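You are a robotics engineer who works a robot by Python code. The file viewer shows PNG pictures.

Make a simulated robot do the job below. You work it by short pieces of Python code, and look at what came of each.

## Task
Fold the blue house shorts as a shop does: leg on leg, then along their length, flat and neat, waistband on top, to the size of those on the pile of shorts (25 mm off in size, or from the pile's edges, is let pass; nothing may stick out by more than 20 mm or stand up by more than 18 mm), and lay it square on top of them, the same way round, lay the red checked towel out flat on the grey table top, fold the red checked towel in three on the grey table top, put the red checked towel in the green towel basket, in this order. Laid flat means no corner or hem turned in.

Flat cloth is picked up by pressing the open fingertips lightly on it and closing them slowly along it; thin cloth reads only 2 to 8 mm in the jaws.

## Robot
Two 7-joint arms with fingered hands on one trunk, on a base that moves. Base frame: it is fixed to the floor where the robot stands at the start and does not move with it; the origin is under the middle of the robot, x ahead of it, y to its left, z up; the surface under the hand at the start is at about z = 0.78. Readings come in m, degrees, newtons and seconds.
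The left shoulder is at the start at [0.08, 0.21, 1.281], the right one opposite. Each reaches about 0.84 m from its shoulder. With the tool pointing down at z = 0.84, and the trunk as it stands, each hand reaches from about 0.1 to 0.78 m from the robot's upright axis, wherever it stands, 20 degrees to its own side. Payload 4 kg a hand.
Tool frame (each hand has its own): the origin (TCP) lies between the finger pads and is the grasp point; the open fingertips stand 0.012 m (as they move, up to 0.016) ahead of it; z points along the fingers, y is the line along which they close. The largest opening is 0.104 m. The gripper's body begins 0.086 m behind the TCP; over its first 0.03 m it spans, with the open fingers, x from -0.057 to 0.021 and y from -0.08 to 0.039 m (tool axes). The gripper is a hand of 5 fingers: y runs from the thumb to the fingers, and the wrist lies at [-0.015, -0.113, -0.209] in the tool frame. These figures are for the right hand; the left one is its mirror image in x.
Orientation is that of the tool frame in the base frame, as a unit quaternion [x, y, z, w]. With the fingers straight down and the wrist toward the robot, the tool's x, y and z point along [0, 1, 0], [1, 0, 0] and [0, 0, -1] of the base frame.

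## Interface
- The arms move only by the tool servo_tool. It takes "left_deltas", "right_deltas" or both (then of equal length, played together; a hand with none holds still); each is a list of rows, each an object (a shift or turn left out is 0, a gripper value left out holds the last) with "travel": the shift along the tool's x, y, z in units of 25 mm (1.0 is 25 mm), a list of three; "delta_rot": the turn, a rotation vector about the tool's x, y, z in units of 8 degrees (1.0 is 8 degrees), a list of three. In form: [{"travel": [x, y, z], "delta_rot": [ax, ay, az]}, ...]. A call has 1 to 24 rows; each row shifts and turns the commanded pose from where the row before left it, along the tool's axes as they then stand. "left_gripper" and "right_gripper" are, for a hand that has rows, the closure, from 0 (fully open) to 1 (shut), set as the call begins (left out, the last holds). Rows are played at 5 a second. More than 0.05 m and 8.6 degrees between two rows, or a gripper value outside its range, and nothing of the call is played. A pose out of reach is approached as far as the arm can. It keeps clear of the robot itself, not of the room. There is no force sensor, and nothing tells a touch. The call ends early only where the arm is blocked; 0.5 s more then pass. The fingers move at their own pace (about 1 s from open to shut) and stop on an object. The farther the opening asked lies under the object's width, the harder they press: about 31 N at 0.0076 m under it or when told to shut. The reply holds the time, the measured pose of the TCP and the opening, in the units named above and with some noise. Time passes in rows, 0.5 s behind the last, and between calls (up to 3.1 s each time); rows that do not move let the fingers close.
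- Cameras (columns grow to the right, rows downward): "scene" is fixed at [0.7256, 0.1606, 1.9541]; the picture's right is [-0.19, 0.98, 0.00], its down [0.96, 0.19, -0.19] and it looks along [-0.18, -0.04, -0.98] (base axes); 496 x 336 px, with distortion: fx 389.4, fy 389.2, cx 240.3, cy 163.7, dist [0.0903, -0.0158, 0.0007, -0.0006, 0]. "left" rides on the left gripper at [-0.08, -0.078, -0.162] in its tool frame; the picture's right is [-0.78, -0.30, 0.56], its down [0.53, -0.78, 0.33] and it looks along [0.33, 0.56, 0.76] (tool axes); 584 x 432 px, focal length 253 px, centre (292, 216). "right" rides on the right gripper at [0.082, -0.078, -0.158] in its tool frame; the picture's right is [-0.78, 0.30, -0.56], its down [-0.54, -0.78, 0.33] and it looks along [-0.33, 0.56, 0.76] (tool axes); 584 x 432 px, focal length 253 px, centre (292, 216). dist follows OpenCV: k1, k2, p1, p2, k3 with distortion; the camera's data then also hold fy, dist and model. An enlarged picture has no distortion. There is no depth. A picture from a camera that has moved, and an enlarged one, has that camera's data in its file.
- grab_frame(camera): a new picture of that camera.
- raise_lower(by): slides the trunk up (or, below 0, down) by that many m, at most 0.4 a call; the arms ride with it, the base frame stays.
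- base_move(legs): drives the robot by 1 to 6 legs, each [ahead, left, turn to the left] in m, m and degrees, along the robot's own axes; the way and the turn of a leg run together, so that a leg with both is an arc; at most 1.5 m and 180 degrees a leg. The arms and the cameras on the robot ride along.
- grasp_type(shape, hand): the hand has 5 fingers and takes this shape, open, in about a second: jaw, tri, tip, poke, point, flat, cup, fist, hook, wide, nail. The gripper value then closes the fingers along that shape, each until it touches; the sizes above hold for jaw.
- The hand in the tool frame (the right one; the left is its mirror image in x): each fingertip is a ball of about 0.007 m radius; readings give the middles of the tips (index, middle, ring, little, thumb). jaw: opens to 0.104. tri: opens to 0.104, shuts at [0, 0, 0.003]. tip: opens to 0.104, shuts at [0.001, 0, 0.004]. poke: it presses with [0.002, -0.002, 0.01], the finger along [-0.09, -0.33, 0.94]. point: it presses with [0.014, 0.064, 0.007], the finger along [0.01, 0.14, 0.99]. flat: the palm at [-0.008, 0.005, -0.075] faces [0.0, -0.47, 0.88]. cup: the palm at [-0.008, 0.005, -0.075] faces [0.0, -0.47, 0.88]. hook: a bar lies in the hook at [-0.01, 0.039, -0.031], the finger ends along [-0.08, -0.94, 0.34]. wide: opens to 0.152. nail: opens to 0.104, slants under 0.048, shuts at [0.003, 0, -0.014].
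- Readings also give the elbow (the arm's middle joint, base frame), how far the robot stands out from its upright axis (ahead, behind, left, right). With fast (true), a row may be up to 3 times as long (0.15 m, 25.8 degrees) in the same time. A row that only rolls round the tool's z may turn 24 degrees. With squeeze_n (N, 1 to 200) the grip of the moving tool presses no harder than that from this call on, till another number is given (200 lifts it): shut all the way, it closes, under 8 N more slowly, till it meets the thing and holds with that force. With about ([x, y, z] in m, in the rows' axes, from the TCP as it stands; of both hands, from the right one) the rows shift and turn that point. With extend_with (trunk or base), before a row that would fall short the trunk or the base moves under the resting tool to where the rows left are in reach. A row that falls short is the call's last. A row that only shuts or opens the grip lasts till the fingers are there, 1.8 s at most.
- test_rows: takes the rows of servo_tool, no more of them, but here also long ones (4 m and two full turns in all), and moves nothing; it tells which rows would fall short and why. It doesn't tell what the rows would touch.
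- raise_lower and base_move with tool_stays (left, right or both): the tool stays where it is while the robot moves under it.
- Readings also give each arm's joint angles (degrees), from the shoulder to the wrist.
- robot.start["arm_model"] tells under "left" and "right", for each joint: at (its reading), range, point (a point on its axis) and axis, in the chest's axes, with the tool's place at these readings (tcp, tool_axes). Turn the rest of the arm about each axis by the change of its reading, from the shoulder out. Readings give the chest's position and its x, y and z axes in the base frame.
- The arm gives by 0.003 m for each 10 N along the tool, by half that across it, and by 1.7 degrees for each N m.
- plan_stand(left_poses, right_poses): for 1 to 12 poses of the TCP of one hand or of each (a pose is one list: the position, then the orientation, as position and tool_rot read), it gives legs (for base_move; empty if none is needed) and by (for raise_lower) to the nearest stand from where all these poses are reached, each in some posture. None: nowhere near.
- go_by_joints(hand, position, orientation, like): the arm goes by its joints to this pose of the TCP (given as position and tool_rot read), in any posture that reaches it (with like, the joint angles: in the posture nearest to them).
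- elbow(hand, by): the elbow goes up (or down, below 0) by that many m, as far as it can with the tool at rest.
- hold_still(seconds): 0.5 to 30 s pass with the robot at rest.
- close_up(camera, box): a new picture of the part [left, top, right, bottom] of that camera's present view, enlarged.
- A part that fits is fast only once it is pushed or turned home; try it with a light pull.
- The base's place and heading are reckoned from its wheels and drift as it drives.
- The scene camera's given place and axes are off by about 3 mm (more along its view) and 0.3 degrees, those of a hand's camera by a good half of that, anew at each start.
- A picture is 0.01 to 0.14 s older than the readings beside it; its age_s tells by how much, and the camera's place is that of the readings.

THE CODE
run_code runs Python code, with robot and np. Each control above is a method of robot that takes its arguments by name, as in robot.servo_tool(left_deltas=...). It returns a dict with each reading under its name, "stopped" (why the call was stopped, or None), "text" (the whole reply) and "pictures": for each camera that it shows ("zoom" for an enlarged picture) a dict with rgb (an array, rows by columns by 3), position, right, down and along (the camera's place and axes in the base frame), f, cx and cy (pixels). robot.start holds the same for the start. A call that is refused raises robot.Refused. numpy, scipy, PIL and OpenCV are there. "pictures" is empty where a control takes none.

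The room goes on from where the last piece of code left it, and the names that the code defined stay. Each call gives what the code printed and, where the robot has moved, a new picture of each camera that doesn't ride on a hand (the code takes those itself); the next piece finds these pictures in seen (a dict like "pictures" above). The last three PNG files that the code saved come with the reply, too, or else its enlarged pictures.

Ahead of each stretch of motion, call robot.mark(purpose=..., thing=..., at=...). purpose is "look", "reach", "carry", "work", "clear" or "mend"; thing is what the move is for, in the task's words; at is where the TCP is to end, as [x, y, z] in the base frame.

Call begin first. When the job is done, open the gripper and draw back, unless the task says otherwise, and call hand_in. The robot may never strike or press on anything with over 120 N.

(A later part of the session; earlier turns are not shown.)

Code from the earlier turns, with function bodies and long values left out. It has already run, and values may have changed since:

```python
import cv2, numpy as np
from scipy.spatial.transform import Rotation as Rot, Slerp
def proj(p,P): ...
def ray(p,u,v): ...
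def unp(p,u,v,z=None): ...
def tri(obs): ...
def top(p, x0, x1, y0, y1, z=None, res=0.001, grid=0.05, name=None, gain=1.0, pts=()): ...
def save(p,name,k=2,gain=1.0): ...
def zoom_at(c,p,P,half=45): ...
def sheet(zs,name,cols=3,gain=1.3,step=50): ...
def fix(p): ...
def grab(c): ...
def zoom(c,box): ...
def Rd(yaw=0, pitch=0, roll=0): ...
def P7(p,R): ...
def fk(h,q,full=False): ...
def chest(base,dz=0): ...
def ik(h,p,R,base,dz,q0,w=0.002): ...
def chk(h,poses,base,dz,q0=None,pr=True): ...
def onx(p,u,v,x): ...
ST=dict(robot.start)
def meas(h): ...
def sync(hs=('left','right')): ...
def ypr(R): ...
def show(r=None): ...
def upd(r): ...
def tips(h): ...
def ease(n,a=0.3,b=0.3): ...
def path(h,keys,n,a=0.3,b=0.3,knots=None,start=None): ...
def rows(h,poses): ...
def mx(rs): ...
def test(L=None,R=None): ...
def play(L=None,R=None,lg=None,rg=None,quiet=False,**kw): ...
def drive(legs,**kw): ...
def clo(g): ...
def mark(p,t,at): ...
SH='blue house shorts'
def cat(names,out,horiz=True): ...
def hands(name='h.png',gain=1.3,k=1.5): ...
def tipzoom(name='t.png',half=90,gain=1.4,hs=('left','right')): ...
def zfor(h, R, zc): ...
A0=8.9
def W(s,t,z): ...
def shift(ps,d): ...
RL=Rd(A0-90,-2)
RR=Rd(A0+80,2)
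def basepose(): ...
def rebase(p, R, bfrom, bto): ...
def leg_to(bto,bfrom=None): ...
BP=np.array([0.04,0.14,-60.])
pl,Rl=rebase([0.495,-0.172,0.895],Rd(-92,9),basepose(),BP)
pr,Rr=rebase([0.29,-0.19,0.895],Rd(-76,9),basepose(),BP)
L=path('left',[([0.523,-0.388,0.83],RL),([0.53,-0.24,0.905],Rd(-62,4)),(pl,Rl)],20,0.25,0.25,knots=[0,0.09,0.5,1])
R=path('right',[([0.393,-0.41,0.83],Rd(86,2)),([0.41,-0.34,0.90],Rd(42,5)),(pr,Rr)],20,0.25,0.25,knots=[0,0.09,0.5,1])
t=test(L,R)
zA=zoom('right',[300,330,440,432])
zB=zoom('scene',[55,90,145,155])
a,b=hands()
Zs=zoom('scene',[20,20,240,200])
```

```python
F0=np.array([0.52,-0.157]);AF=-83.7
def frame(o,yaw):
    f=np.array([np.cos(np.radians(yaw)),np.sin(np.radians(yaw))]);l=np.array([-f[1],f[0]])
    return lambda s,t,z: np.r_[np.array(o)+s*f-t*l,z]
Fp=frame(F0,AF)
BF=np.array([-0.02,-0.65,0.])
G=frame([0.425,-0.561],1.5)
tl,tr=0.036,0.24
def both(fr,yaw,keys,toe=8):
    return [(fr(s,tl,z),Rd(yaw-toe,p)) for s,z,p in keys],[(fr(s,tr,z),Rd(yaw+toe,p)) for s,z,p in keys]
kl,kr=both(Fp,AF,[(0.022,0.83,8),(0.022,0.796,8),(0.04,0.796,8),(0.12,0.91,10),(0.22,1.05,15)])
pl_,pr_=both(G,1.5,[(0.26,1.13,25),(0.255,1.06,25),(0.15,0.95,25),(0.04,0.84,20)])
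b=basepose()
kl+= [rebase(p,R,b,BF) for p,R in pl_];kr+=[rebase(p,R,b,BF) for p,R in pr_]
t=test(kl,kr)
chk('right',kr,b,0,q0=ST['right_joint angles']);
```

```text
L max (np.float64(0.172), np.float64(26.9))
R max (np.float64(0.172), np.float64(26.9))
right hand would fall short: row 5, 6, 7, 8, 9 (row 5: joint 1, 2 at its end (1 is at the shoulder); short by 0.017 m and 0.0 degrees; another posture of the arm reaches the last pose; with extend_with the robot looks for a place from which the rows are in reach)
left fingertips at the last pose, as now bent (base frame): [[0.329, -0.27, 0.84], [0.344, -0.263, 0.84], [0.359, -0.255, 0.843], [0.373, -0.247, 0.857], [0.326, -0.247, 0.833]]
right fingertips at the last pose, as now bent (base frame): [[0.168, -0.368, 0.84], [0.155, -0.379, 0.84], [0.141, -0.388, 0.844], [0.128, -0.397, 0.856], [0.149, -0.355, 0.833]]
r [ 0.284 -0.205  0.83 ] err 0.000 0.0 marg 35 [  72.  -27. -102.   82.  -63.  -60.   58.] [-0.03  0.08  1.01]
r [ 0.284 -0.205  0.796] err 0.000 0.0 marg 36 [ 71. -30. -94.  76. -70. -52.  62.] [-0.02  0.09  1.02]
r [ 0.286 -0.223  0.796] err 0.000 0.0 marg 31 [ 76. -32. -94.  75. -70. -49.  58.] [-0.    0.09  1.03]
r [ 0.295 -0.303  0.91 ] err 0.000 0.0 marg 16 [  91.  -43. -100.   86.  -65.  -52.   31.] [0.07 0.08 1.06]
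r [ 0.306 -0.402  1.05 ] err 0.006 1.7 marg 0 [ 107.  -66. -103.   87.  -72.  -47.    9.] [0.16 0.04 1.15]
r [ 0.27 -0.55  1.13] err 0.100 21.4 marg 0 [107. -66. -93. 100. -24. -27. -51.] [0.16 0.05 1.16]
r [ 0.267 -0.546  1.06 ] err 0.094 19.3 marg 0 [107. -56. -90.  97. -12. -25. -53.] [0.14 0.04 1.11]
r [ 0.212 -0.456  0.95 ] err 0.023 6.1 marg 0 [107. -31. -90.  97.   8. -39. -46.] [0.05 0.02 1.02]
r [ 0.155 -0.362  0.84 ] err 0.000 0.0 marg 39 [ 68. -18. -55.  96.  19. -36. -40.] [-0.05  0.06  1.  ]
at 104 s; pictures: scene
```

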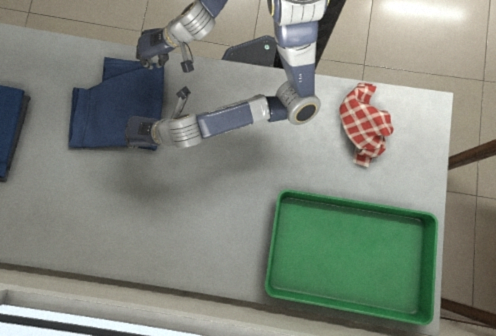

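```python
pre=(Fp(0.022,tr,0.885),Rd(AF+8,8))
for q0 in ([0,10,0,90,0,-60,20],[-30,15,10,90,-10,-60,40],[30,20,-50,90,20,-60,20]):
    print(q0);chk('right',[pre]+kr,b,0,q0=q0)
```

```text
[0, 10, 0, 90, 0, -60, 20]
r [ 0.284 -0.205  0.885] err 0.000 0.0 marg 28 [-49.  14.  -5.  90. -41. -87.  66.] [-0.05 -0.05  0.98]
r [ 0.284 -0.205  0.83 ] err 0.000 0.0 marg 37 [-53.  11.  -1.  82. -42. -78.  73.] [-0.06 -0.04  0.98]
r [ 0.284 -0.205  0.796] err 0.000 0.0 marg 41 [-53.  11.  -1.  76. -44. -74.  77.] [-0.06 -0.04  0.98]
r [ 0.286 -0.223  0.796] err 0.000 0.0 marg 44 [-52.  12.   1.  75. -43. -71.  75.] [-0.06 -0.04  0.98]
r [ 0.295 -0.303  0.91 ] err 0.000 0.0 marg 39 [-49.  21.  12.  86. -41. -76.  51.] [-0.01 -0.05  0.99]
r [ 0.306 -0.402  1.05 ] err 0.000 0.0 marg 39 [-47.  42.  26.  85. -45. -76.  26.] [ 0.08 -0.07  1.05]
r [ 0.27 -0.55  1.13] err 0.000 0.0 marg 50 [-26.  57.  40.  77. -10. -65. -28.] [ 0.11 -0.16  1.11]
r [ 0.267 -0.546  1.06 ] err 0.000 0.0 marg 58 [-28.  49.  42.  76.  -5. -57. -30.] [ 0.09 -0.14  1.07]
r [ 0.212 -0.456  0.95 ] err 0.000 0.0 marg 54 [-40.  19.  47.  93.   8. -47. -25.] [-0.02 -0.05  0.99]
r [ 0.155 -0.362  0.84 ] err 0.000 0.0 marg 51 [-41. -10.  31.  96.   5. -31.   0.] [-0.16 -0.    0.99]
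[-30, 15, 10, 90, -10, -60, 40]
r [ 0.284 -0.205  0.885] err 0.000 0.0 marg 30 [-59.  14.   6.  90. -43. -85.  65.] [-0.05 -0.03  0.98]
r [ 0.284 -0.205  0.83 ] err 0.000 0.0 marg 37 [-58.  11.   5.  82. -43. -78.  72.] [-0.06 -0.03  0.98]
r [ 0.284 -0.205  0.796] err 0.000 0.0 marg 42 [-56.  11.   3.  76. -44. -73.  77.] [-0.06 -0.04  0.98]
r [ 0.286 -0.223  0.796] err 0.000 0.0 marg 44 [-54.  12.   4.  75. -44. -71.  75.] [-0.06 -0.04  0.98]
r [ 0.295 -0.303  0.91 ] err 0.000 0.0 marg 39 [-50.  21.  14.  86. -41. -76.  51.] [-0.01 -0.05  0.99]
r [ 0.306 -0.402  1.05 ] err 0.000 0.0 marg 39 [-47.  42.  27.  85. -46. -76.  26.] [ 0.08 -0.07  1.05]
r [ 0.27 -0.55  1.13] err 0.000 0.0 marg 50 [-27.  58.  41.  77. -10. -65. -29.] [ 0.11 -0.16  1.11]
r [ 0.267 -0.546  1.06 ] err 0.000 0.0 marg 58 [-28.  49.  44.  76.  -5. -57. -31.] [ 0.09 -0.14  1.07]
r [ 0.212 -0.456  0.95 ] err 0.000 0.0 marg 54 [-41.  19.  48.  93.   8. -47. -25.] [-0.01 -0.05  0.99]
r [ 0.155 -0.362  0.84 ] err 0.000 0.0 marg 51 [-45. -10.  34.  96.   4. -31.   2.] [-0.16 -0.01  0.99]
[30, 20, -50, 90, 20, -60, 20]
r [ 0.284 -0.205  0.885] err 0.000 0.0 marg 24 [-26.  16. -34.  90. -34. -91.  71.] [-0.05 -0.08  0.99]
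r [ 0.284 -0.205  0.83 ] err 0.000 0.0 marg 34 [-32.  12. -26.  82. -38. -81.  76.] [-0.06 -0.06  0.98]
r [ 0.284 -0.205  0.796] err 0.000 0.0 marg 39 [-37.  12. -21.  76. -40. -76.  80.] [-0.07 -0.06  0.98]
r [ 0.286 -0.223  0.796] err 0.000 0.0 marg 42 [-38.  12. -16.  75. -40. -73.  77.] [-0.06 -0.06  0.98]
r [ 0.295 -0.303  0.91 ] err 0.000 0.0 marg 37 [-39.  20.  -2.  86. -38. -78.  54.] [-0.02 -0.07  0.99]
r [ 0.306 -0.402  1.05 ] err 0.000 0.0 marg 36 [-41.  41.  18.  85. -41. -79.  29.] [ 0.07 -0.09  1.04]
r [ 0.27 -0.55  1.13] err 0.000 0.0 marg 49 [-22.  55.  32.  77.  -6. -66. -24.] [ 0.09 -0.17  1.09]
r [ 0.267 -0.546  1.06 ] err 0.000 0.0 marg 58 [-23.  46.  34.  76.  -2. -57. -25.] [ 0.07 -0.15  1.06]
r [ 0.212 -0.456  0.95 ] err 0.000 0.0 marg 54 [-36.  18.  41.  93.   8. -47. -22.] [-0.03 -0.05  0.99]
r [ 0.155 -0.362  0.84 ] err 0.000 0.0 marg 51 [-40. -10.  30.  96.   5. -31.  -0.] [-0.16 -0.    0.99]
at 104 s; pictures: none, as the robot has not moved
```

```python
mark('reach',SH,pre[0])
r=upd(robot.go_by_joints(hand='right',position=[float(x) for x in pre[0]],orientation=[float(x) for x in pre[1].as_quat()],like=[-40,14,-16,90,-38,-88,68]))
sync(['right']);show(r)
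t=test(kl,kr)
hands();
```

```text
l [ 0.4965 -0.1695  0.8957] [-92.4   9.4   0.1] open 0.007 dcmd [-0.1 -0.5 -0.2] q [ 79  25 -73  96  51 -63 -38]
r [ 0.284  -0.2048  0.8847] [-75.8   8.1   0. ] open 0.0073 dcmd [0. 0. 0.] q [-40  14 -17  91 -39 -89  69]
t 108.4 base [0.0412, 0.1389, -60.2] chest z 1.2794
L max (np.float64(0.172), np.float64(26.9))
R max (np.float64(0.172), np.float64(26.9))
every row is in reach
left fingertips at the last pose, as now bent (base frame): [[0.329, -0.27, 0.84], [0.344, -0.263, 0.84], [0.359, -0.255, 0.843], [0.373, -0.247, 0.857], [0.326, -0.247, 0.833]]
right fingertips at the last pose, as now bent (base frame): [[0.168, -0.368, 0.84], [0.154, -0.379, 0.84], [0.14, -0.388, 0.844], [0.128, -0.397, 0.856], [0.149, -0.355, 0.833]]
at 108 s; pictures: scene, h.png
```

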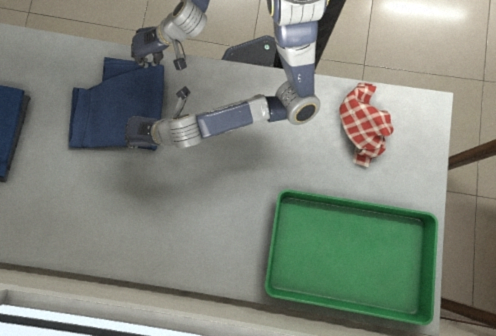

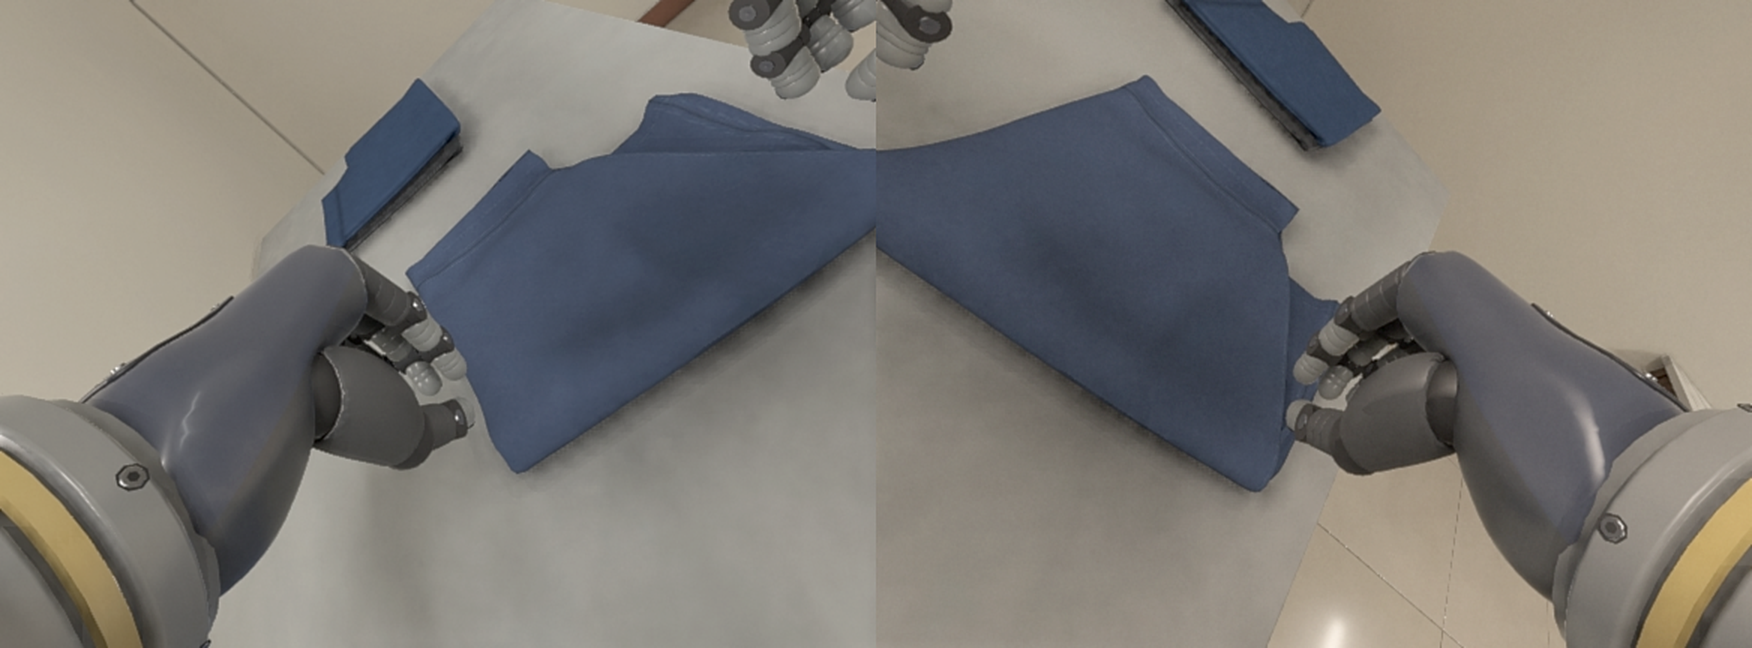

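```python
mark('reach',SH,Fp(0.022,tr,0.795))
kl,kr=both(Fp,AF,[(0.022,0.835,8),(0.022,0.795,8)])
L=path('left',kl,9,0.2,0.5);R=path('right',kr,9,0.2,0.5)
play(L,R,lg=clo(0.052),rg=clo(0.052))
print(tips('left'));print(tips('right'))
tipzoom();
```

```text
l [ 0.4869 -0.1828  0.7973] [-91.8   8.1   0.1] open 0.051 dcmd [0.3 0.  2.3] q [ 76  19 -76  80  50 -50 -47]
r [ 0.2835 -0.2052  0.7972] [-75.8   8.3   0.1] open 0.0503 dcmd [-0.4  0.   2.2] q [-40  11 -18  77 -41 -76  80]
t 110.5 base [0.0412, 0.1389, -60.2] chest z 1.2806
[[ 0.4802 -0.2158  0.7983]
 [ 0.4962 -0.2161  0.7978]
 [ 0.5135 -0.2168  0.8013]
 [ 0.5291 -0.218   0.8136]
 [ 0.4879 -0.1499  0.7898]]
[[ 0.2975 -0.2362  0.7981]
 [ 0.281  -0.2397  0.7984]
 [ 0.2639 -0.2435  0.8018]
 [ 0.2497 -0.2477  0.8144]
 [ 0.2751 -0.1735  0.7889]]
at 111 s; pictures: scene, t.png
```

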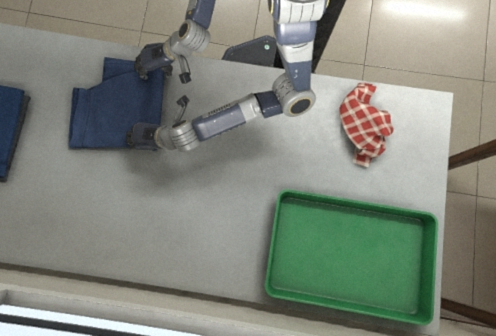

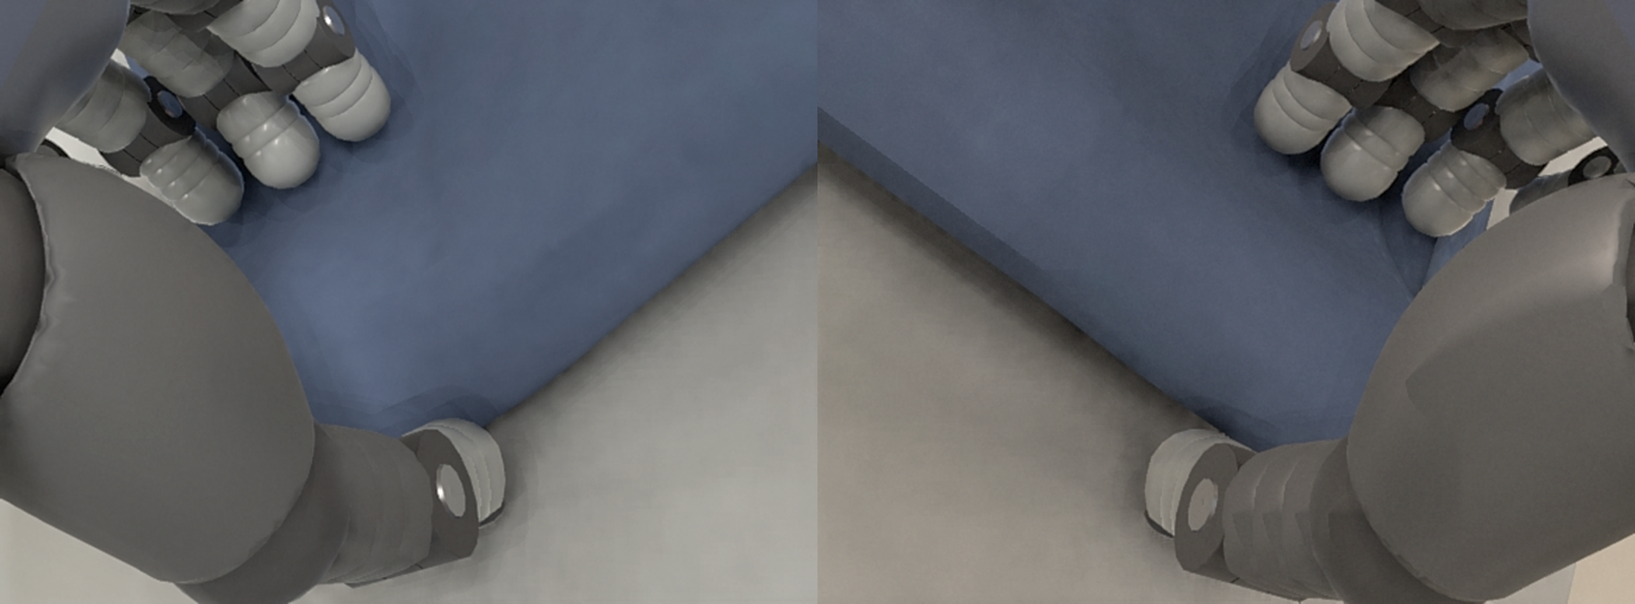

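```python
kl,kr=both(Fp,AF,[(0.039,0.795,18)])
L=path('left',kl,4,0,0.3);L+=[L[-1]]*2;R=path('right',kr,4,0,0.3);R+=[R[-1]]*2
play(L,R,lg=1,rg=1,squeeze_n=7)
print(ST['left_fingertips']);print(ST['right_fingertips'])
tipzoom();
```

```text
l [ 0.4882 -0.1997  0.7995] [-91.7  17.9   0. ] open 0.0187 dcmd [-0.3  0.   4.5] q [ 78  16 -74  76  63 -44 -63]
r [ 0.2859 -0.2217  0.7991] [-75.4  18.    0.4] open 0.0088 dcmd [0.2 0.4 4.1] q [-40  10 -20  74 -52 -73  87]
t 112.3 base [0.0412, 0.1388, -60.2] chest z 1.2803
[[-0.0063, 0.0123, 0.0046], [0.0105, 0.0125, 0.0044], [0.0267, 0.0064, 0.0012], [0.0442, 0.0113, -0.0112], [-0.0003, -0.0224, 0.0025]]
[[0.0065, 0.0089, 0.0049], [-0.0104, 0.0098, 0.0045], [-0.0272, 0.0056, -0.0002], [-0.0425, 0.0122, -0.0127], [0.0007, -0.0197, 0.0036]]
at 113 s; pictures: scene, t.png
```

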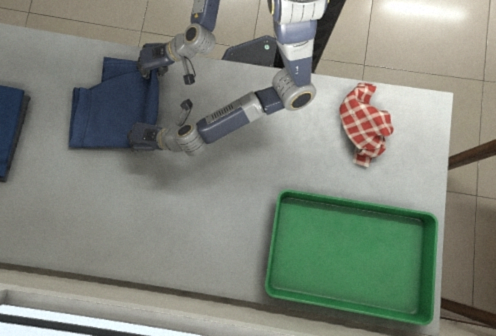

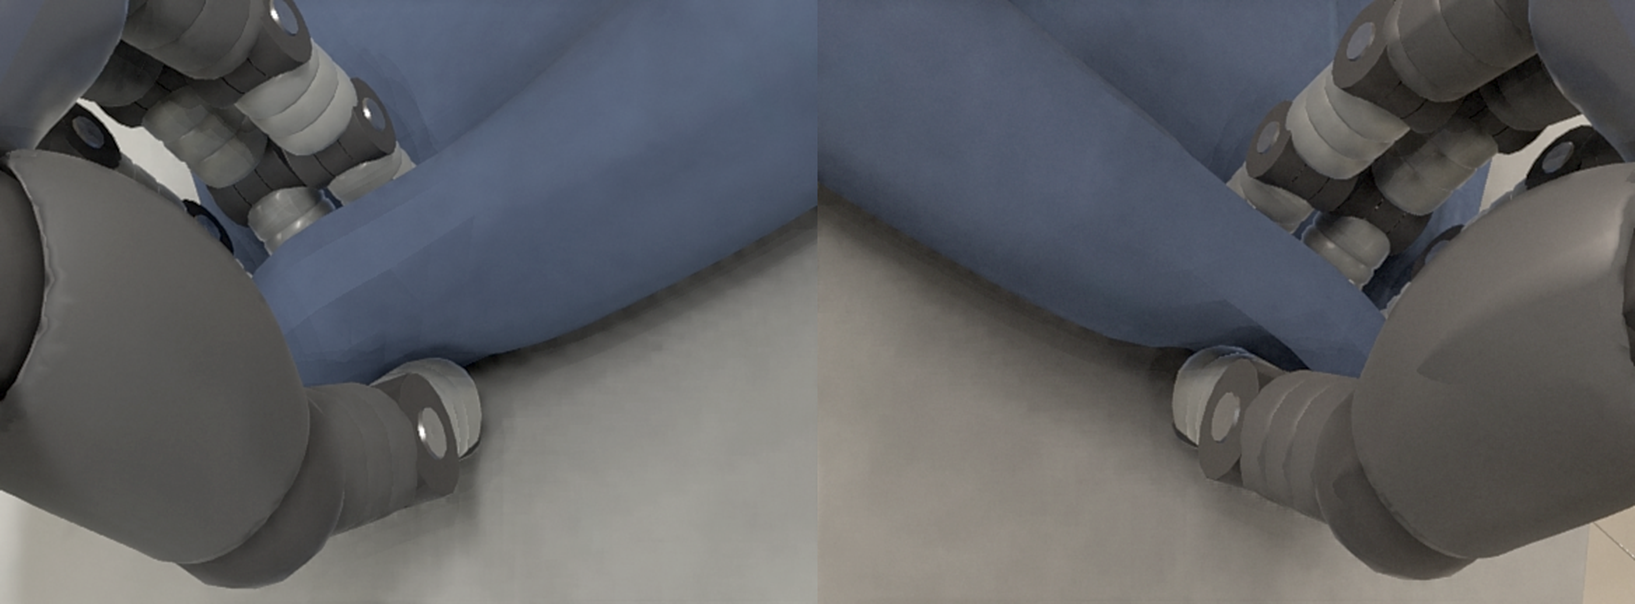

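```python
mark('carry',SH,Fp(0.13,tr,0.93))
kl,kr=both(Fp,AF,[(0.05,0.825,19),(0.13,0.93,22)])
L=path('left',kl,9,0.4,0.2);R=path('right',kr,9,0.4,0.2)
play(L,R,lg=1,rg=1,squeeze_n=14)
print(ST['left_fingertips']);print(ST['right_fingertips'])
hands();
Zs=zoom('scene',[30,20,230,180]);save(Zs,'a.png',2,1.6)
```

```text
l [ 0.4982 -0.2906  0.9302] [-91.4  21.7   0. ] open 0.0 dcmd [-0.3 -0.4  0.2] q [ 55  34 -65  83  57 -44 -31]
r [ 0.2955 -0.3132  0.9304] [-75.5  21.8   0.1] open 0.0 dcmd [-0.2 -0.6  0.4] q [-32  17 -14  89 -47 -75  62]
t 115.0 base [0.0412, 0.1389, -60.2] chest z 1.2796
[[-0.0054, 0.0045, 0.0039], [0.0124, 0.0032, 0.0052], [0.0288, -0.0002, 0.0006], [0.0425, 0.002, -0.0123], [-0.0001, -0.0176, 0.0028]]
[[0.0094, 0.0047, 0.0047], [-0.0121, 0.0048, 0.005], [-0.0281, 0.0005, -0.0005], [-0.0418, 0.0018, -0.0121], [0.0028, -0.0152, 0.0027]]
at 116 s; pictures: scene, h.png, a.png
```

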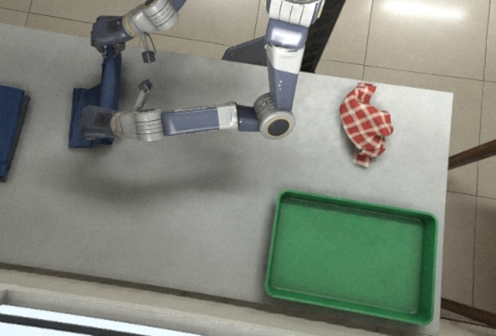

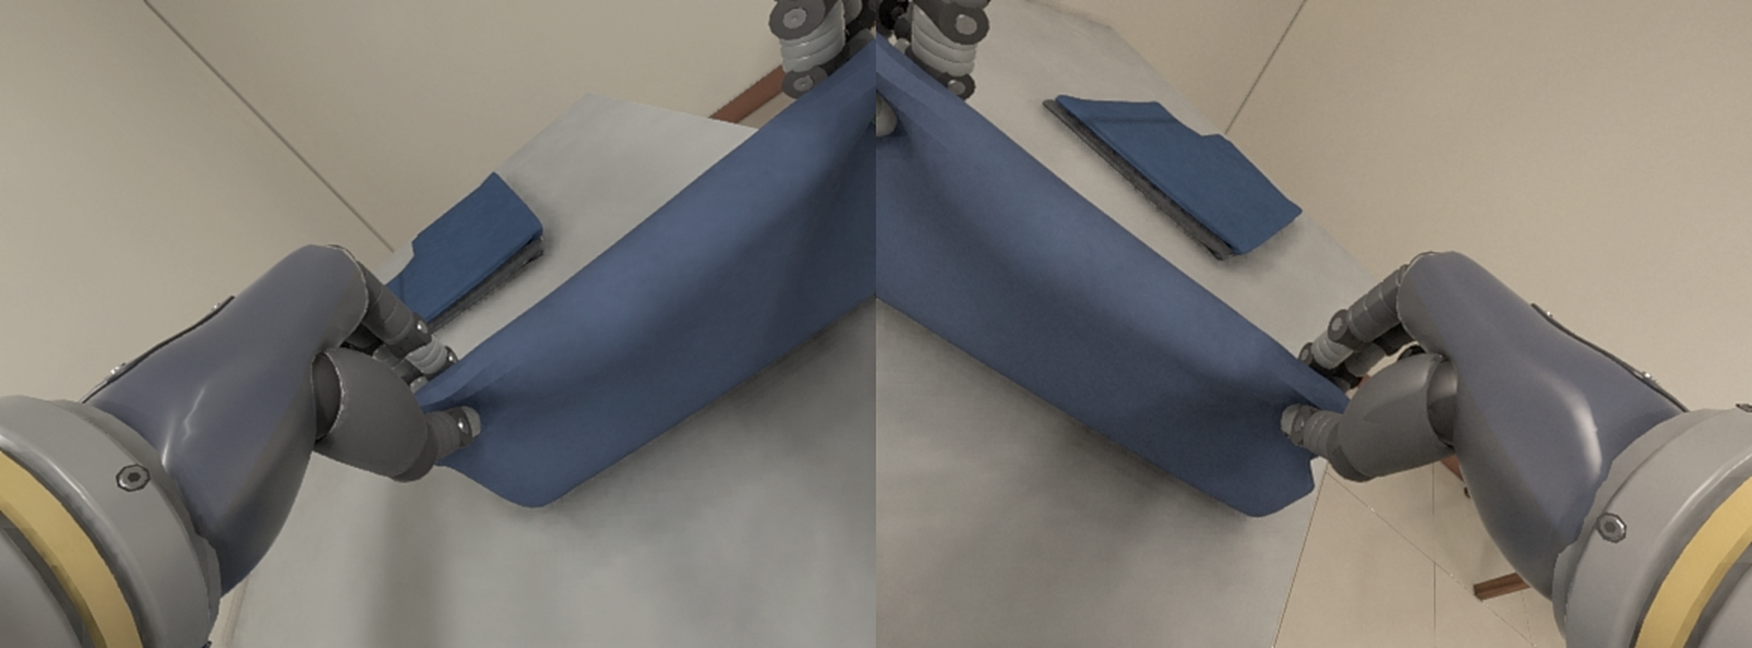

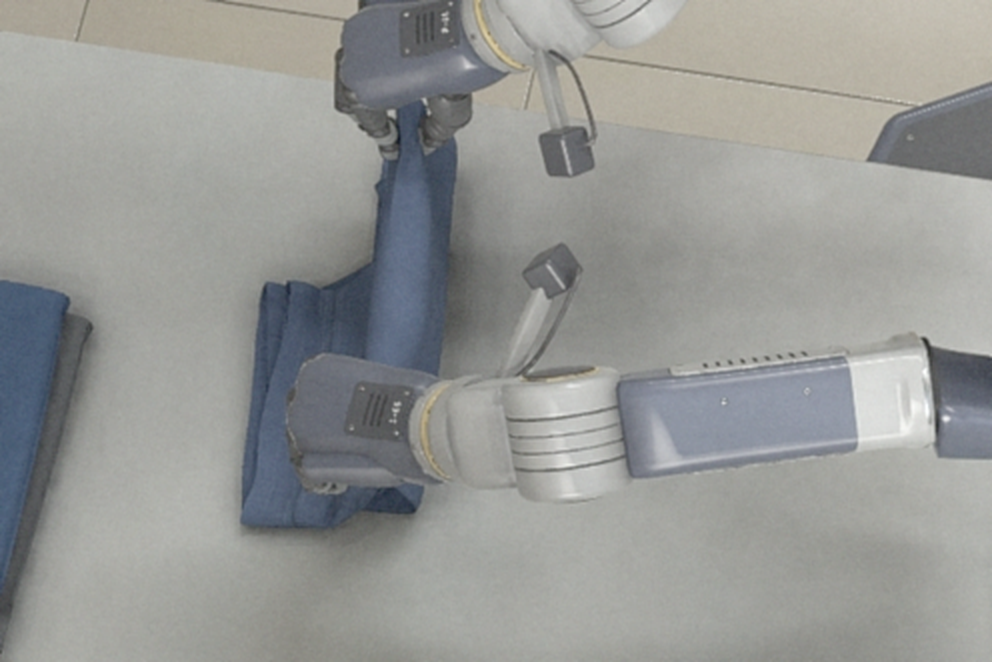

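```python
a=grab('left');b_=grab('right')
print('skirting',unp(a,722/1.5,121/1.5,0.0),unp(a,780/1.5,88/1.5,0.0),'table corner',unp(a,588/1.5,95/1.5,0.781),unp(a,750/1.5,127/1.5,0.781))
b=basepose()
kl,kr=both(Fp,AF,[(0.205,1.035,24)])
pl_,pr_=both(G,1.5,[(0.26,1.125,25)])
kl+= [rebase(p,R,b,BF) for p,R in pl_];kr+=[rebase(p,R,b,BF) for p,R in pr_]
mark('carry',SH,pr_[0][0])
L=path('left',kl,15,0.2,0.4,knots=[0,0.45,1]);R=path('right',kr,15,0.2,0.4,knots=[0,0.45,1])
print([round(float(np.linalg.norm(x[0]-y[0])),3) for x,y in zip(L,R)])
t=test(L,R)
if 'every row is in reach' in t:
    play(L,R)
    hands();
    Zs=zoom('scene',[0,20,200,180]);save(Zs,'a.png',2,1.6)
```

```text
skirting [-0.4821 -1.8585  0.    ] [-0.6764 -1.8077  0.    ] table corner [ 0.1985 -0.9358  0.781 ] [ 0.1915 -0.5532  0.781 ]
[0.204, 0.204, 0.203, 0.203, 0.204, 0.204, 0.204, 0.203, 0.201, 0.2, 0.2, 0.201, 0.202, 0.203, 0.204]
L max (np.float64(0.028), np.float64(4.3))
R max (np.float64(0.032), np.float64(4.3))
every row is in reach
left fingertips at the last pose, as now bent (base frame): [[0.441, -0.451, 1.123], [0.457, -0.444, 1.121], [0.47, -0.434, 1.124], [0.482, -0.424, 1.136], [0.437, -0.431, 1.114]]
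right fingertips at the last pose, as now bent (base frame): [[0.279, -0.549, 1.122], [0.267, -0.561, 1.121], [0.25, -0.569, 1.124], [0.236, -0.575, 1.136], [0.263, -0.539, 1.114]]
l [ 0.4438 -0.4446  1.1248] [-66.9  25.    0.2] open 0.0 dcmd [-0.1 -0.7 -0.2] q [ 14  62 -52  76  14 -64  37]
r [ 0.2706 -0.55    1.1247] [-50.5  25.    0.2] open 0.0 dcmd [ 1.  -0.1 -0.3] q [ -2  49  -2  78   8 -66  -5]
t 119.7 base [0.0412, 0.1389, -60.2] chest z 1.2805
at 120 s; pictures: scene, h.png, a.png
```

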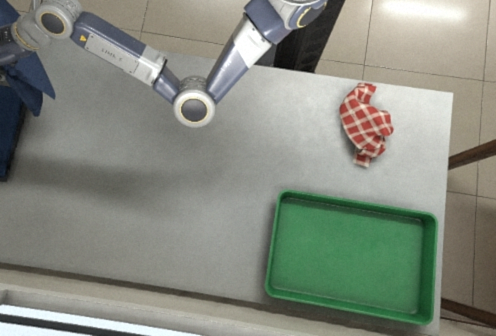

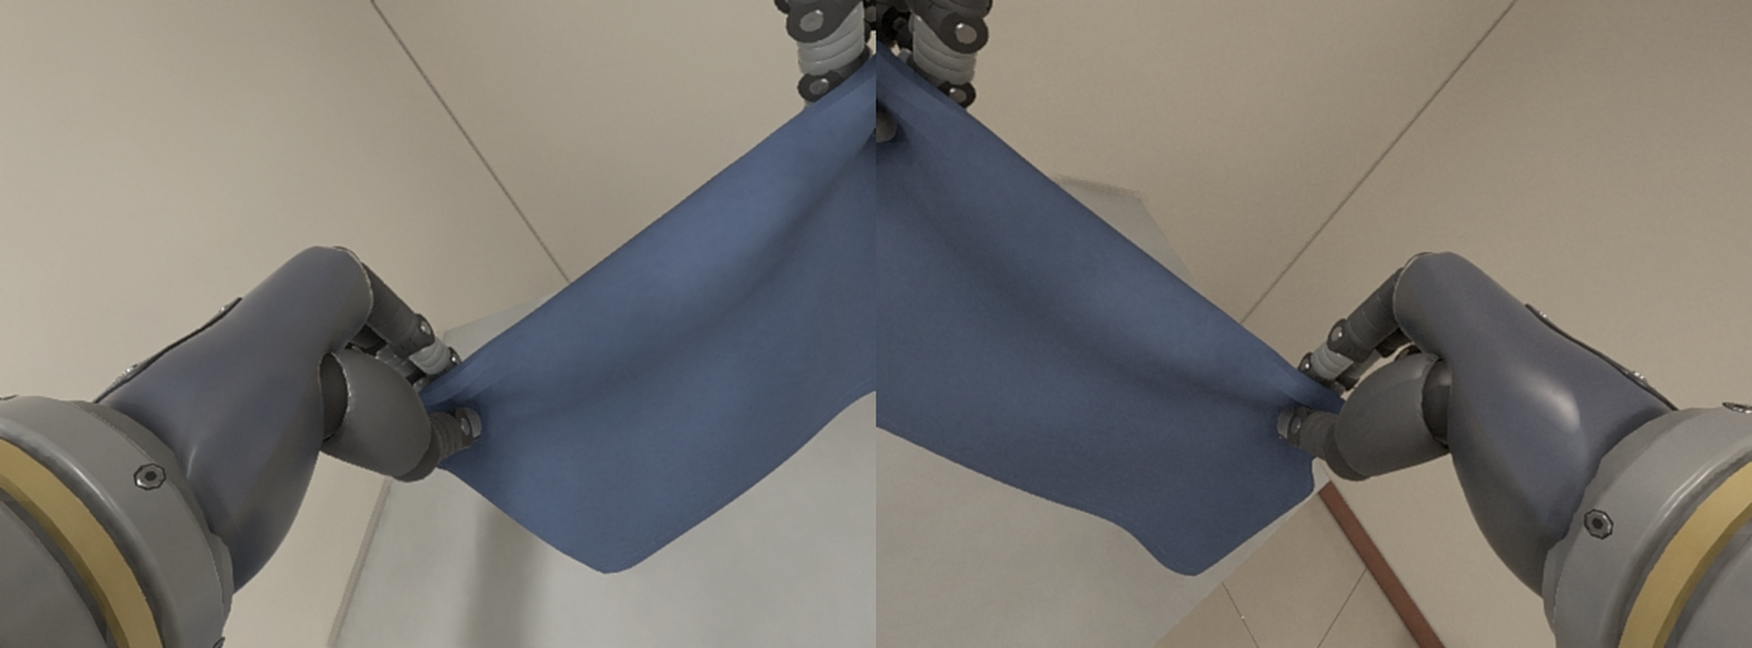

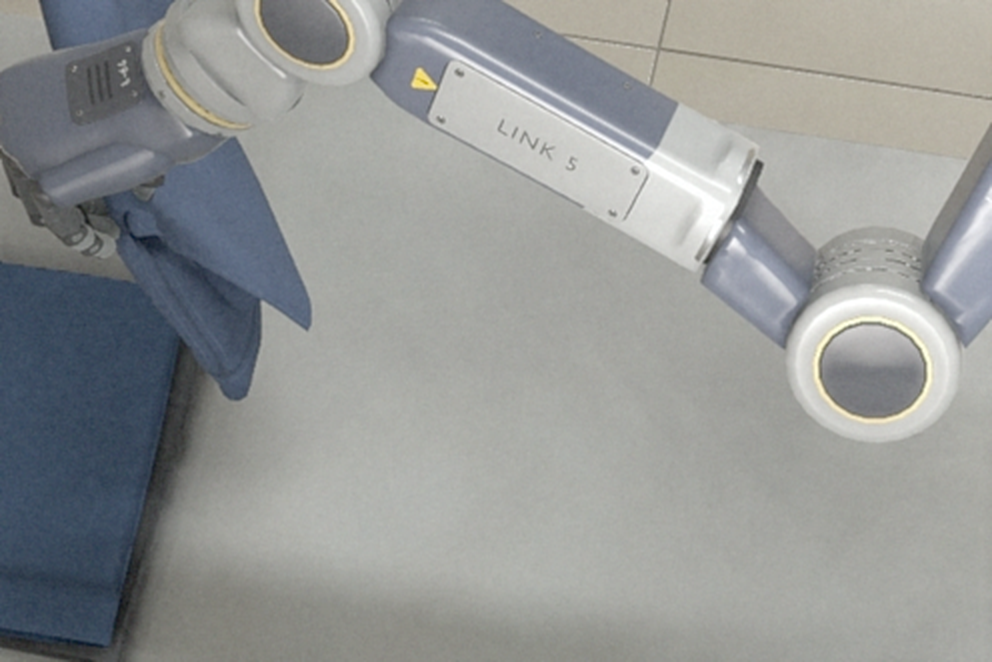

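```python
drive([leg_to(BF)])
a,b_=hands()
top(a,0.35,0.8,-0.95,-0.45,z=0.81,res=0.0007,name='a1.png',gain=1.5);top(b_,0.35,0.8,-0.95,-0.45,z=0.81,res=0.0007,name='a2.png',gain=1.5)
cat(['a1.png','a2.png'],'a.png')
Zs=zoom('scene',[0,60,160,200]);save(Zs,'b.png',2,1.6)
```

```text
l [ 0.6831 -0.5782  1.1242] [-6.3 24.9  0.2] open 0.0 dcmd [0. 0. 0.] q [ 14  62 -52  76  14 -64  37]
r [ 0.6908 -0.7805  1.1242] [10.1 24.9  0.2] open 0.0 dcmd [0. 0. 0.] q [ -2  50  -2  78   7 -66  -5]
t 125.4 base [-0.0219, -0.6421, 0.6] chest z 1.2805
at 126 s; pictures: scene, h.png, a.png, b.png
```

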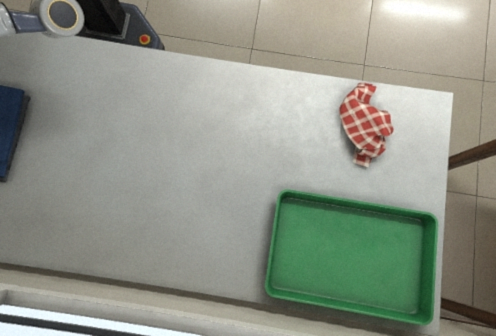

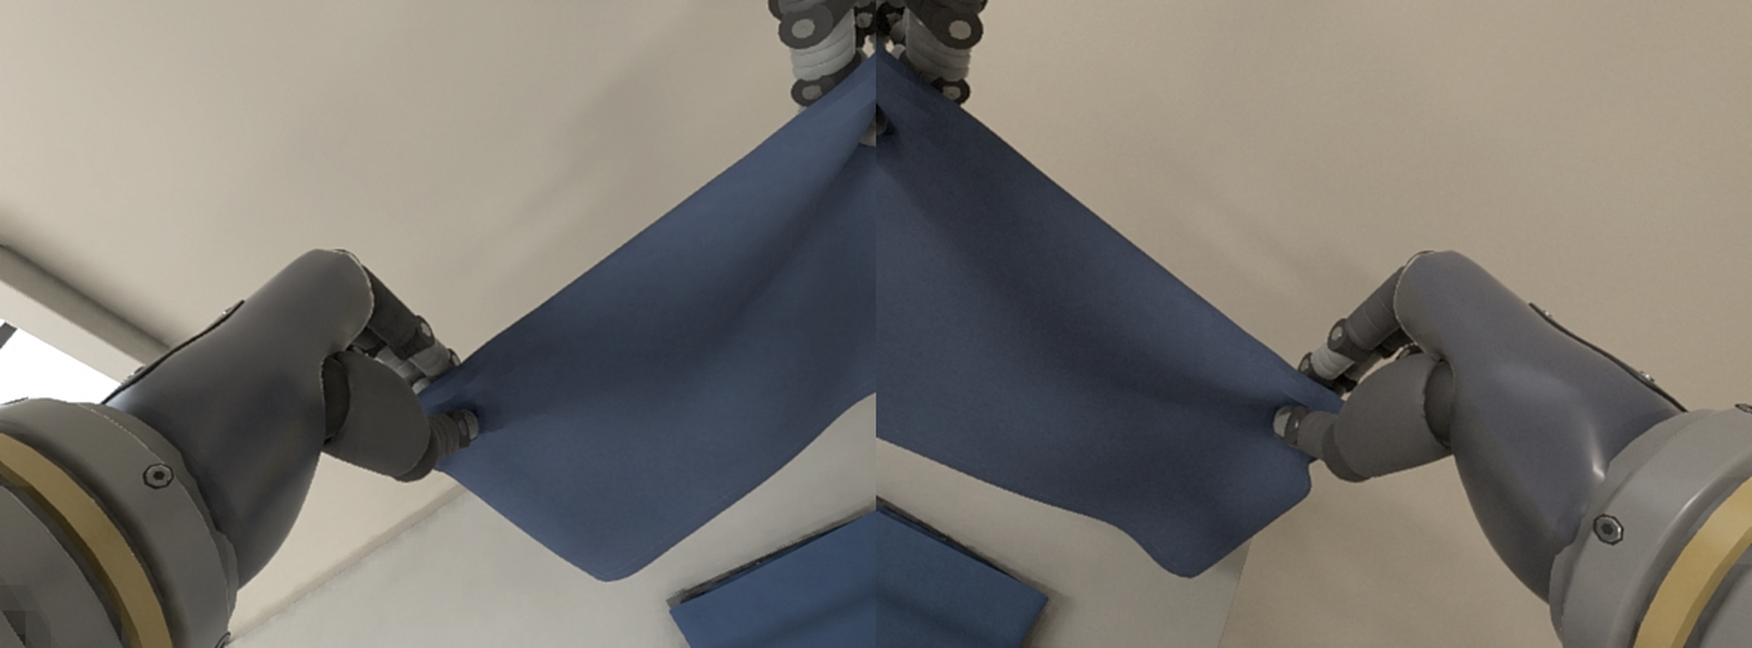

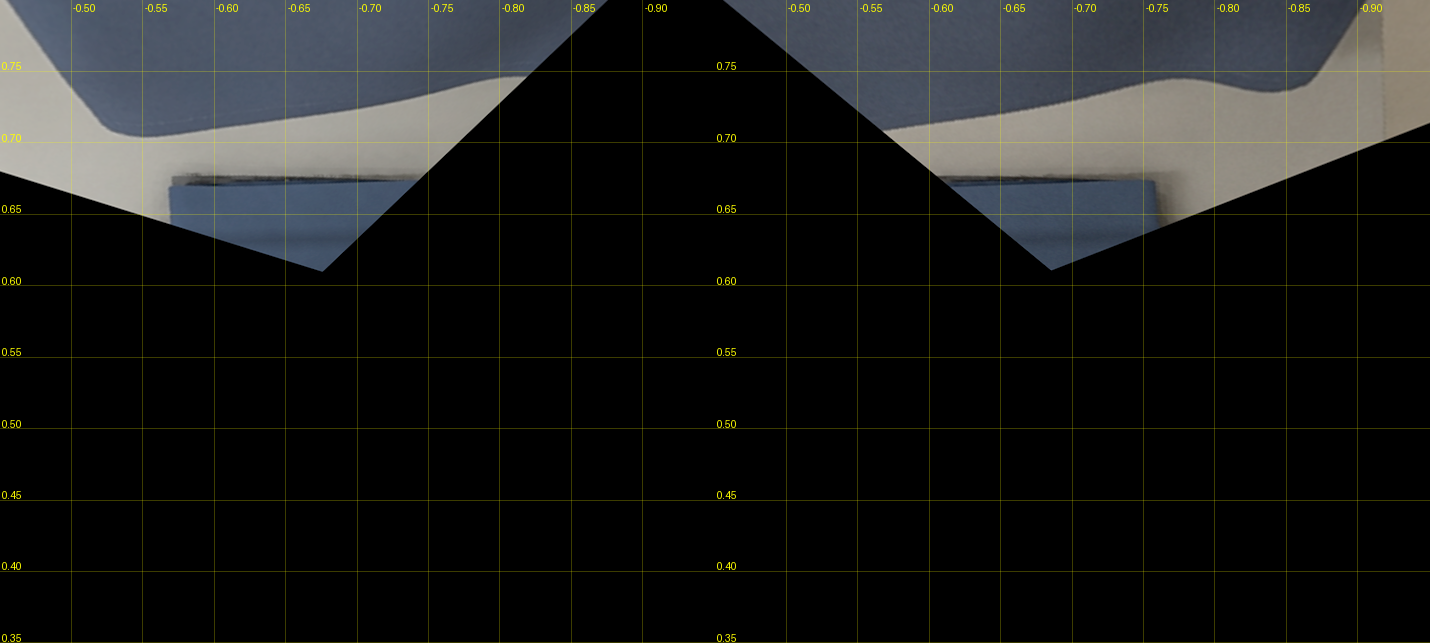

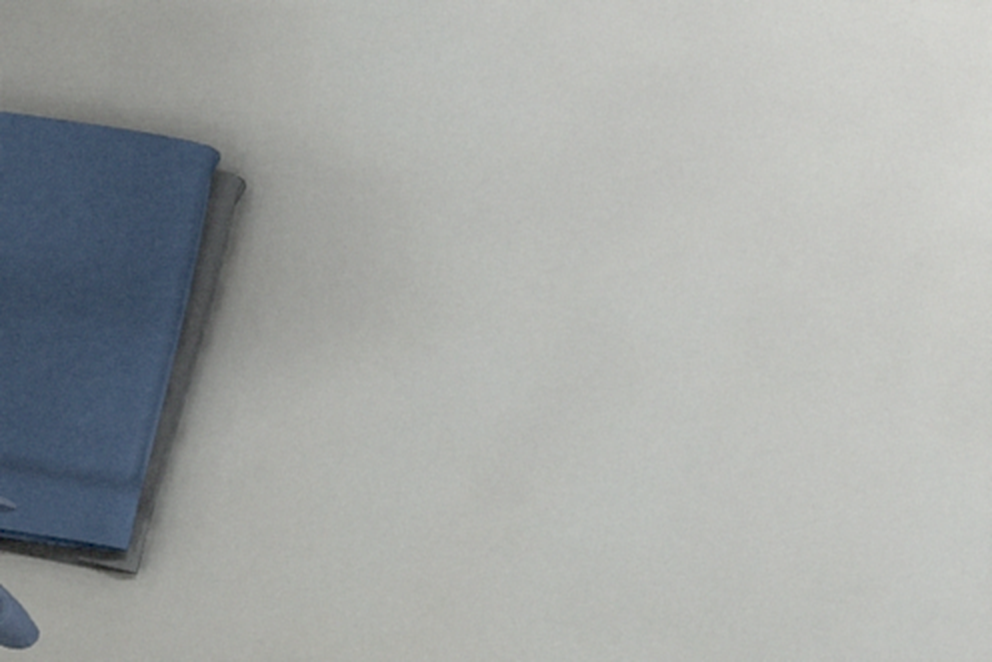

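```python
G=frame([0.408,-0.579],1.5)
mark('carry',SH,G(0.03,tr,0.84))
kl,kr=both(G,1.5,[(0.312,1.085,34),(0.298,1.055,38),(0.24,1.003,40),(0.185,0.953,40)])
L=path('left',kl,14,0.25,0.2);R=path('right',kr,14,0.25,0.2)
t=test(L,R)
if 'every row is in reach' in t:
    play(L,R)
    hands();
    Zs=zoom('scene',[0,70,120,220]);save(Zs,'a.png',2.4,1.7)
```

```text
L max (np.float64(0.024), np.float64(3.3))
R max (np.float64(0.024), np.float64(3.3))
every row is in reach
left fingertips at the last pose, as now bent (base frame): [[0.598, -0.616, 0.952], [0.601, -0.599, 0.951], [0.599, -0.582, 0.953], [0.593, -0.567, 0.963], [0.583, -0.607, 0.939]]
right fingertips at the last pose, as now bent (base frame): [[0.603, -0.806, 0.952], [0.605, -0.823, 0.951], [0.604, -0.841, 0.952], [0.6, -0.856, 0.964], [0.588, -0.811, 0.939]]
l [ 0.5934 -0.6105  0.953 ] [-6.3 40.1  0.1] open 0.0 dcmd [-0.5 -0.4  0. ] q [ 20  21 -58  84 -42 -36  62]
r [ 0.5989 -0.8137  0.9533] [ 9.7 40.  -0.1] open 0.0 dcmd [-0.3  0.4  0.3] q [  6   9  -4  89  29 -24 -29]
t 129.6 base [-0.0219, -0.6421, 0.6] chest z 1.2801
at 130 s; pictures: scene, h.png, a.png
```

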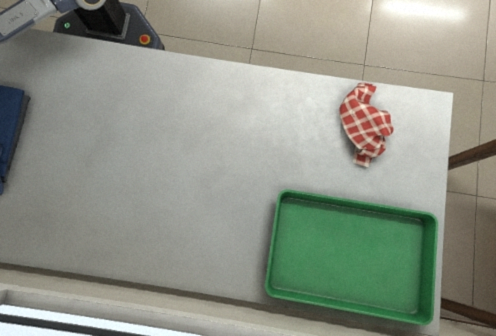

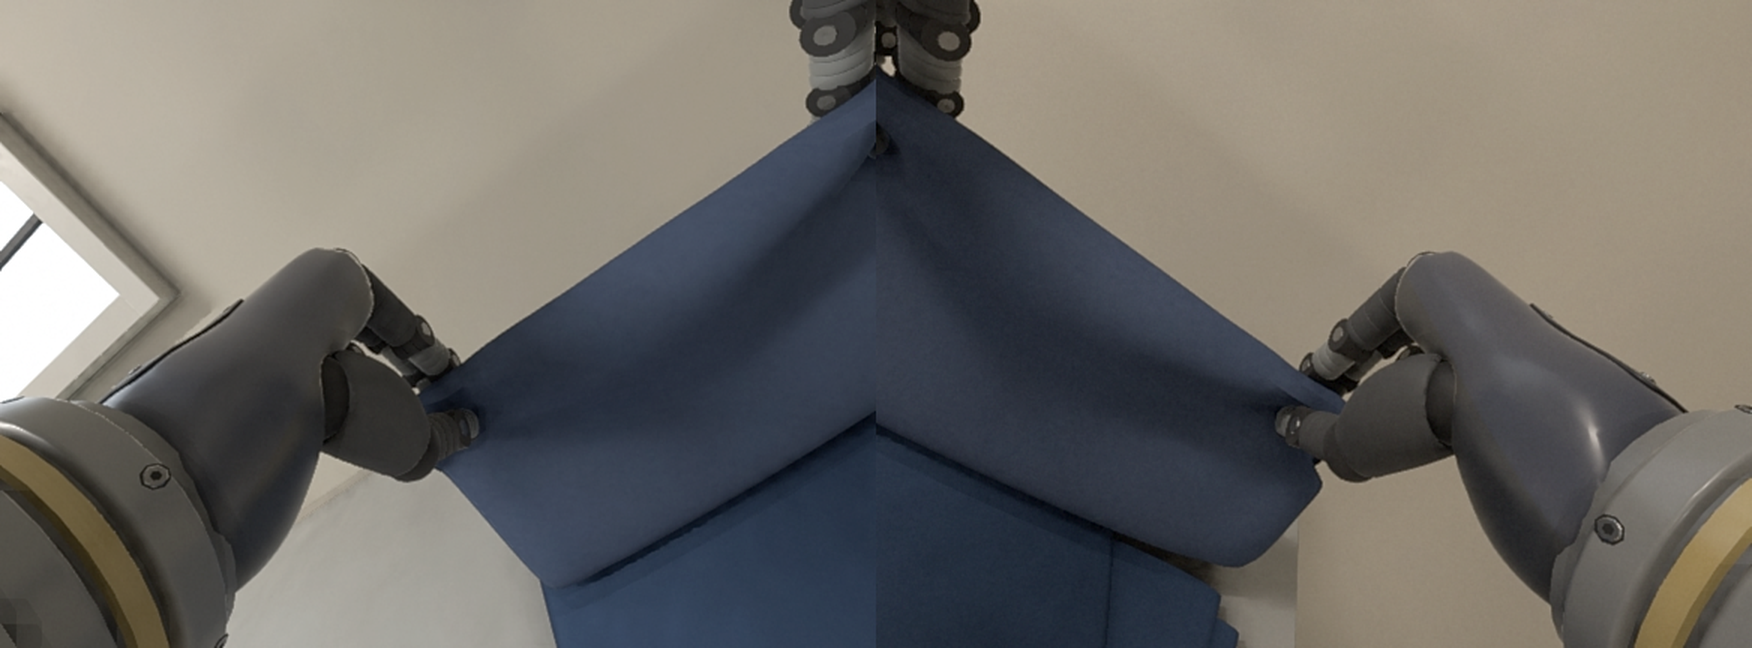

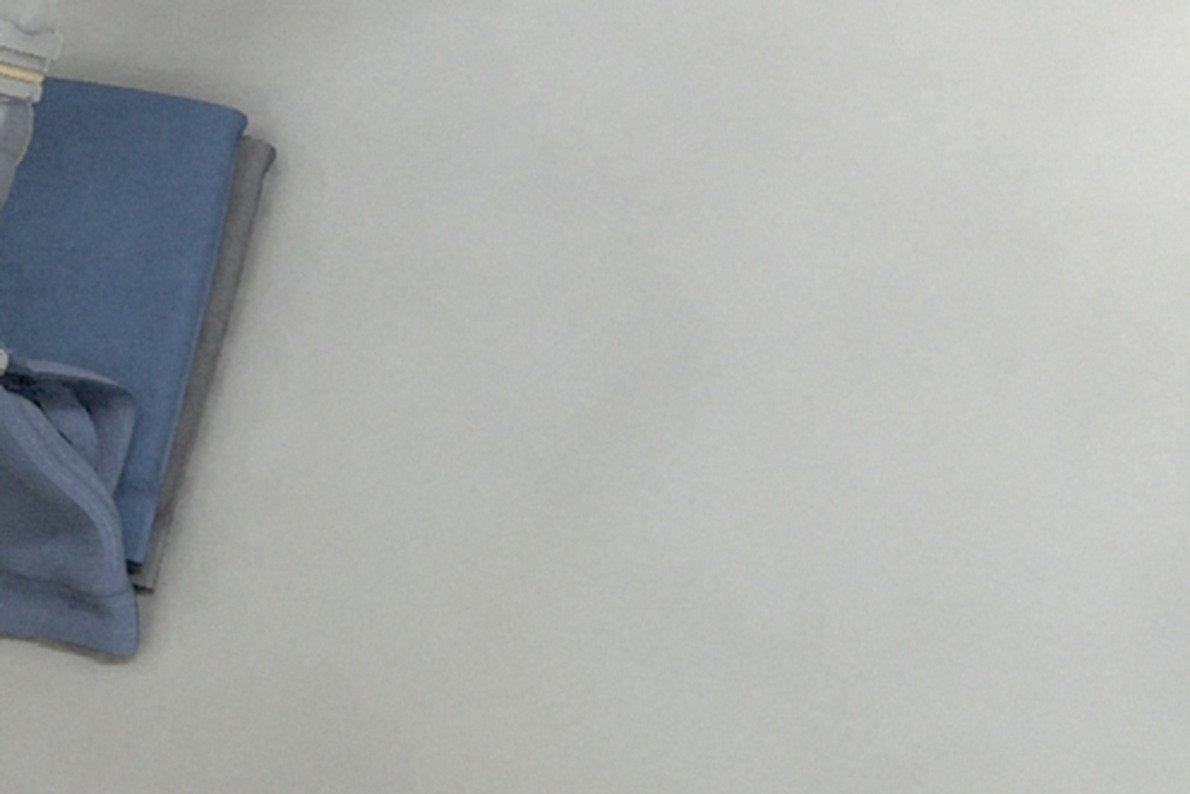

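```python
kl,kr=both(G,1.5,[(0.12,0.893,40),(0.065,0.853,40),(0.036,0.842,40)])
L=path('left',kl,11,0.2,0.4);R=path('right',kr,11,0.2,0.4)
t=test(L,R)
if 'every row is in reach' in t:
    play(L,R)
    hands();
    Zs=zoom('scene',[0,70,120,220]);save(Zs,'a.png',2.4,1.7)
    top(Zs,0.35,0.78,-0.72,-0.48,z=0.825,res=0.0005,name='b.png',gain=1.6,grid=0.025);
```

```text
L max (np.float64(0.024), np.float64(0.0))
R max (np.float64(0.024), np.float64(0.0))
every row is in reach
left fingertips at the last pose, as now bent (base frame): [[0.45, -0.62, 0.84], [0.453, -0.605, 0.839], [0.45, -0.587, 0.841], [0.444, -0.571, 0.852], [0.434, -0.611, 0.828]]
right fingertips at the last pose, as now bent (base frame): [[0.454, -0.81, 0.841], [0.457, -0.827, 0.839], [0.456, -0.845, 0.841], [0.451, -0.86, 0.852], [0.439, -0.815, 0.828]]
l [ 0.4458 -0.6144  0.8421] [-6.3 40.1  0.1] open 0.0 dcmd [ 0.9 -0.4  0.1] q [  19  -16  -42   85 -111  -19  104]
r [ 0.4504 -0.8177  0.8427] [ 9.8 40.   0. ] open 0.0 dcmd [0.1 0.3 0.7] q [  10  -19   -3   91  104  -17 -110]
t 132.5 base [-0.0219, -0.6421, 0.6] chest z 1.2803
at 133 s; pictures: scene, h.png, a.png, b.png
```

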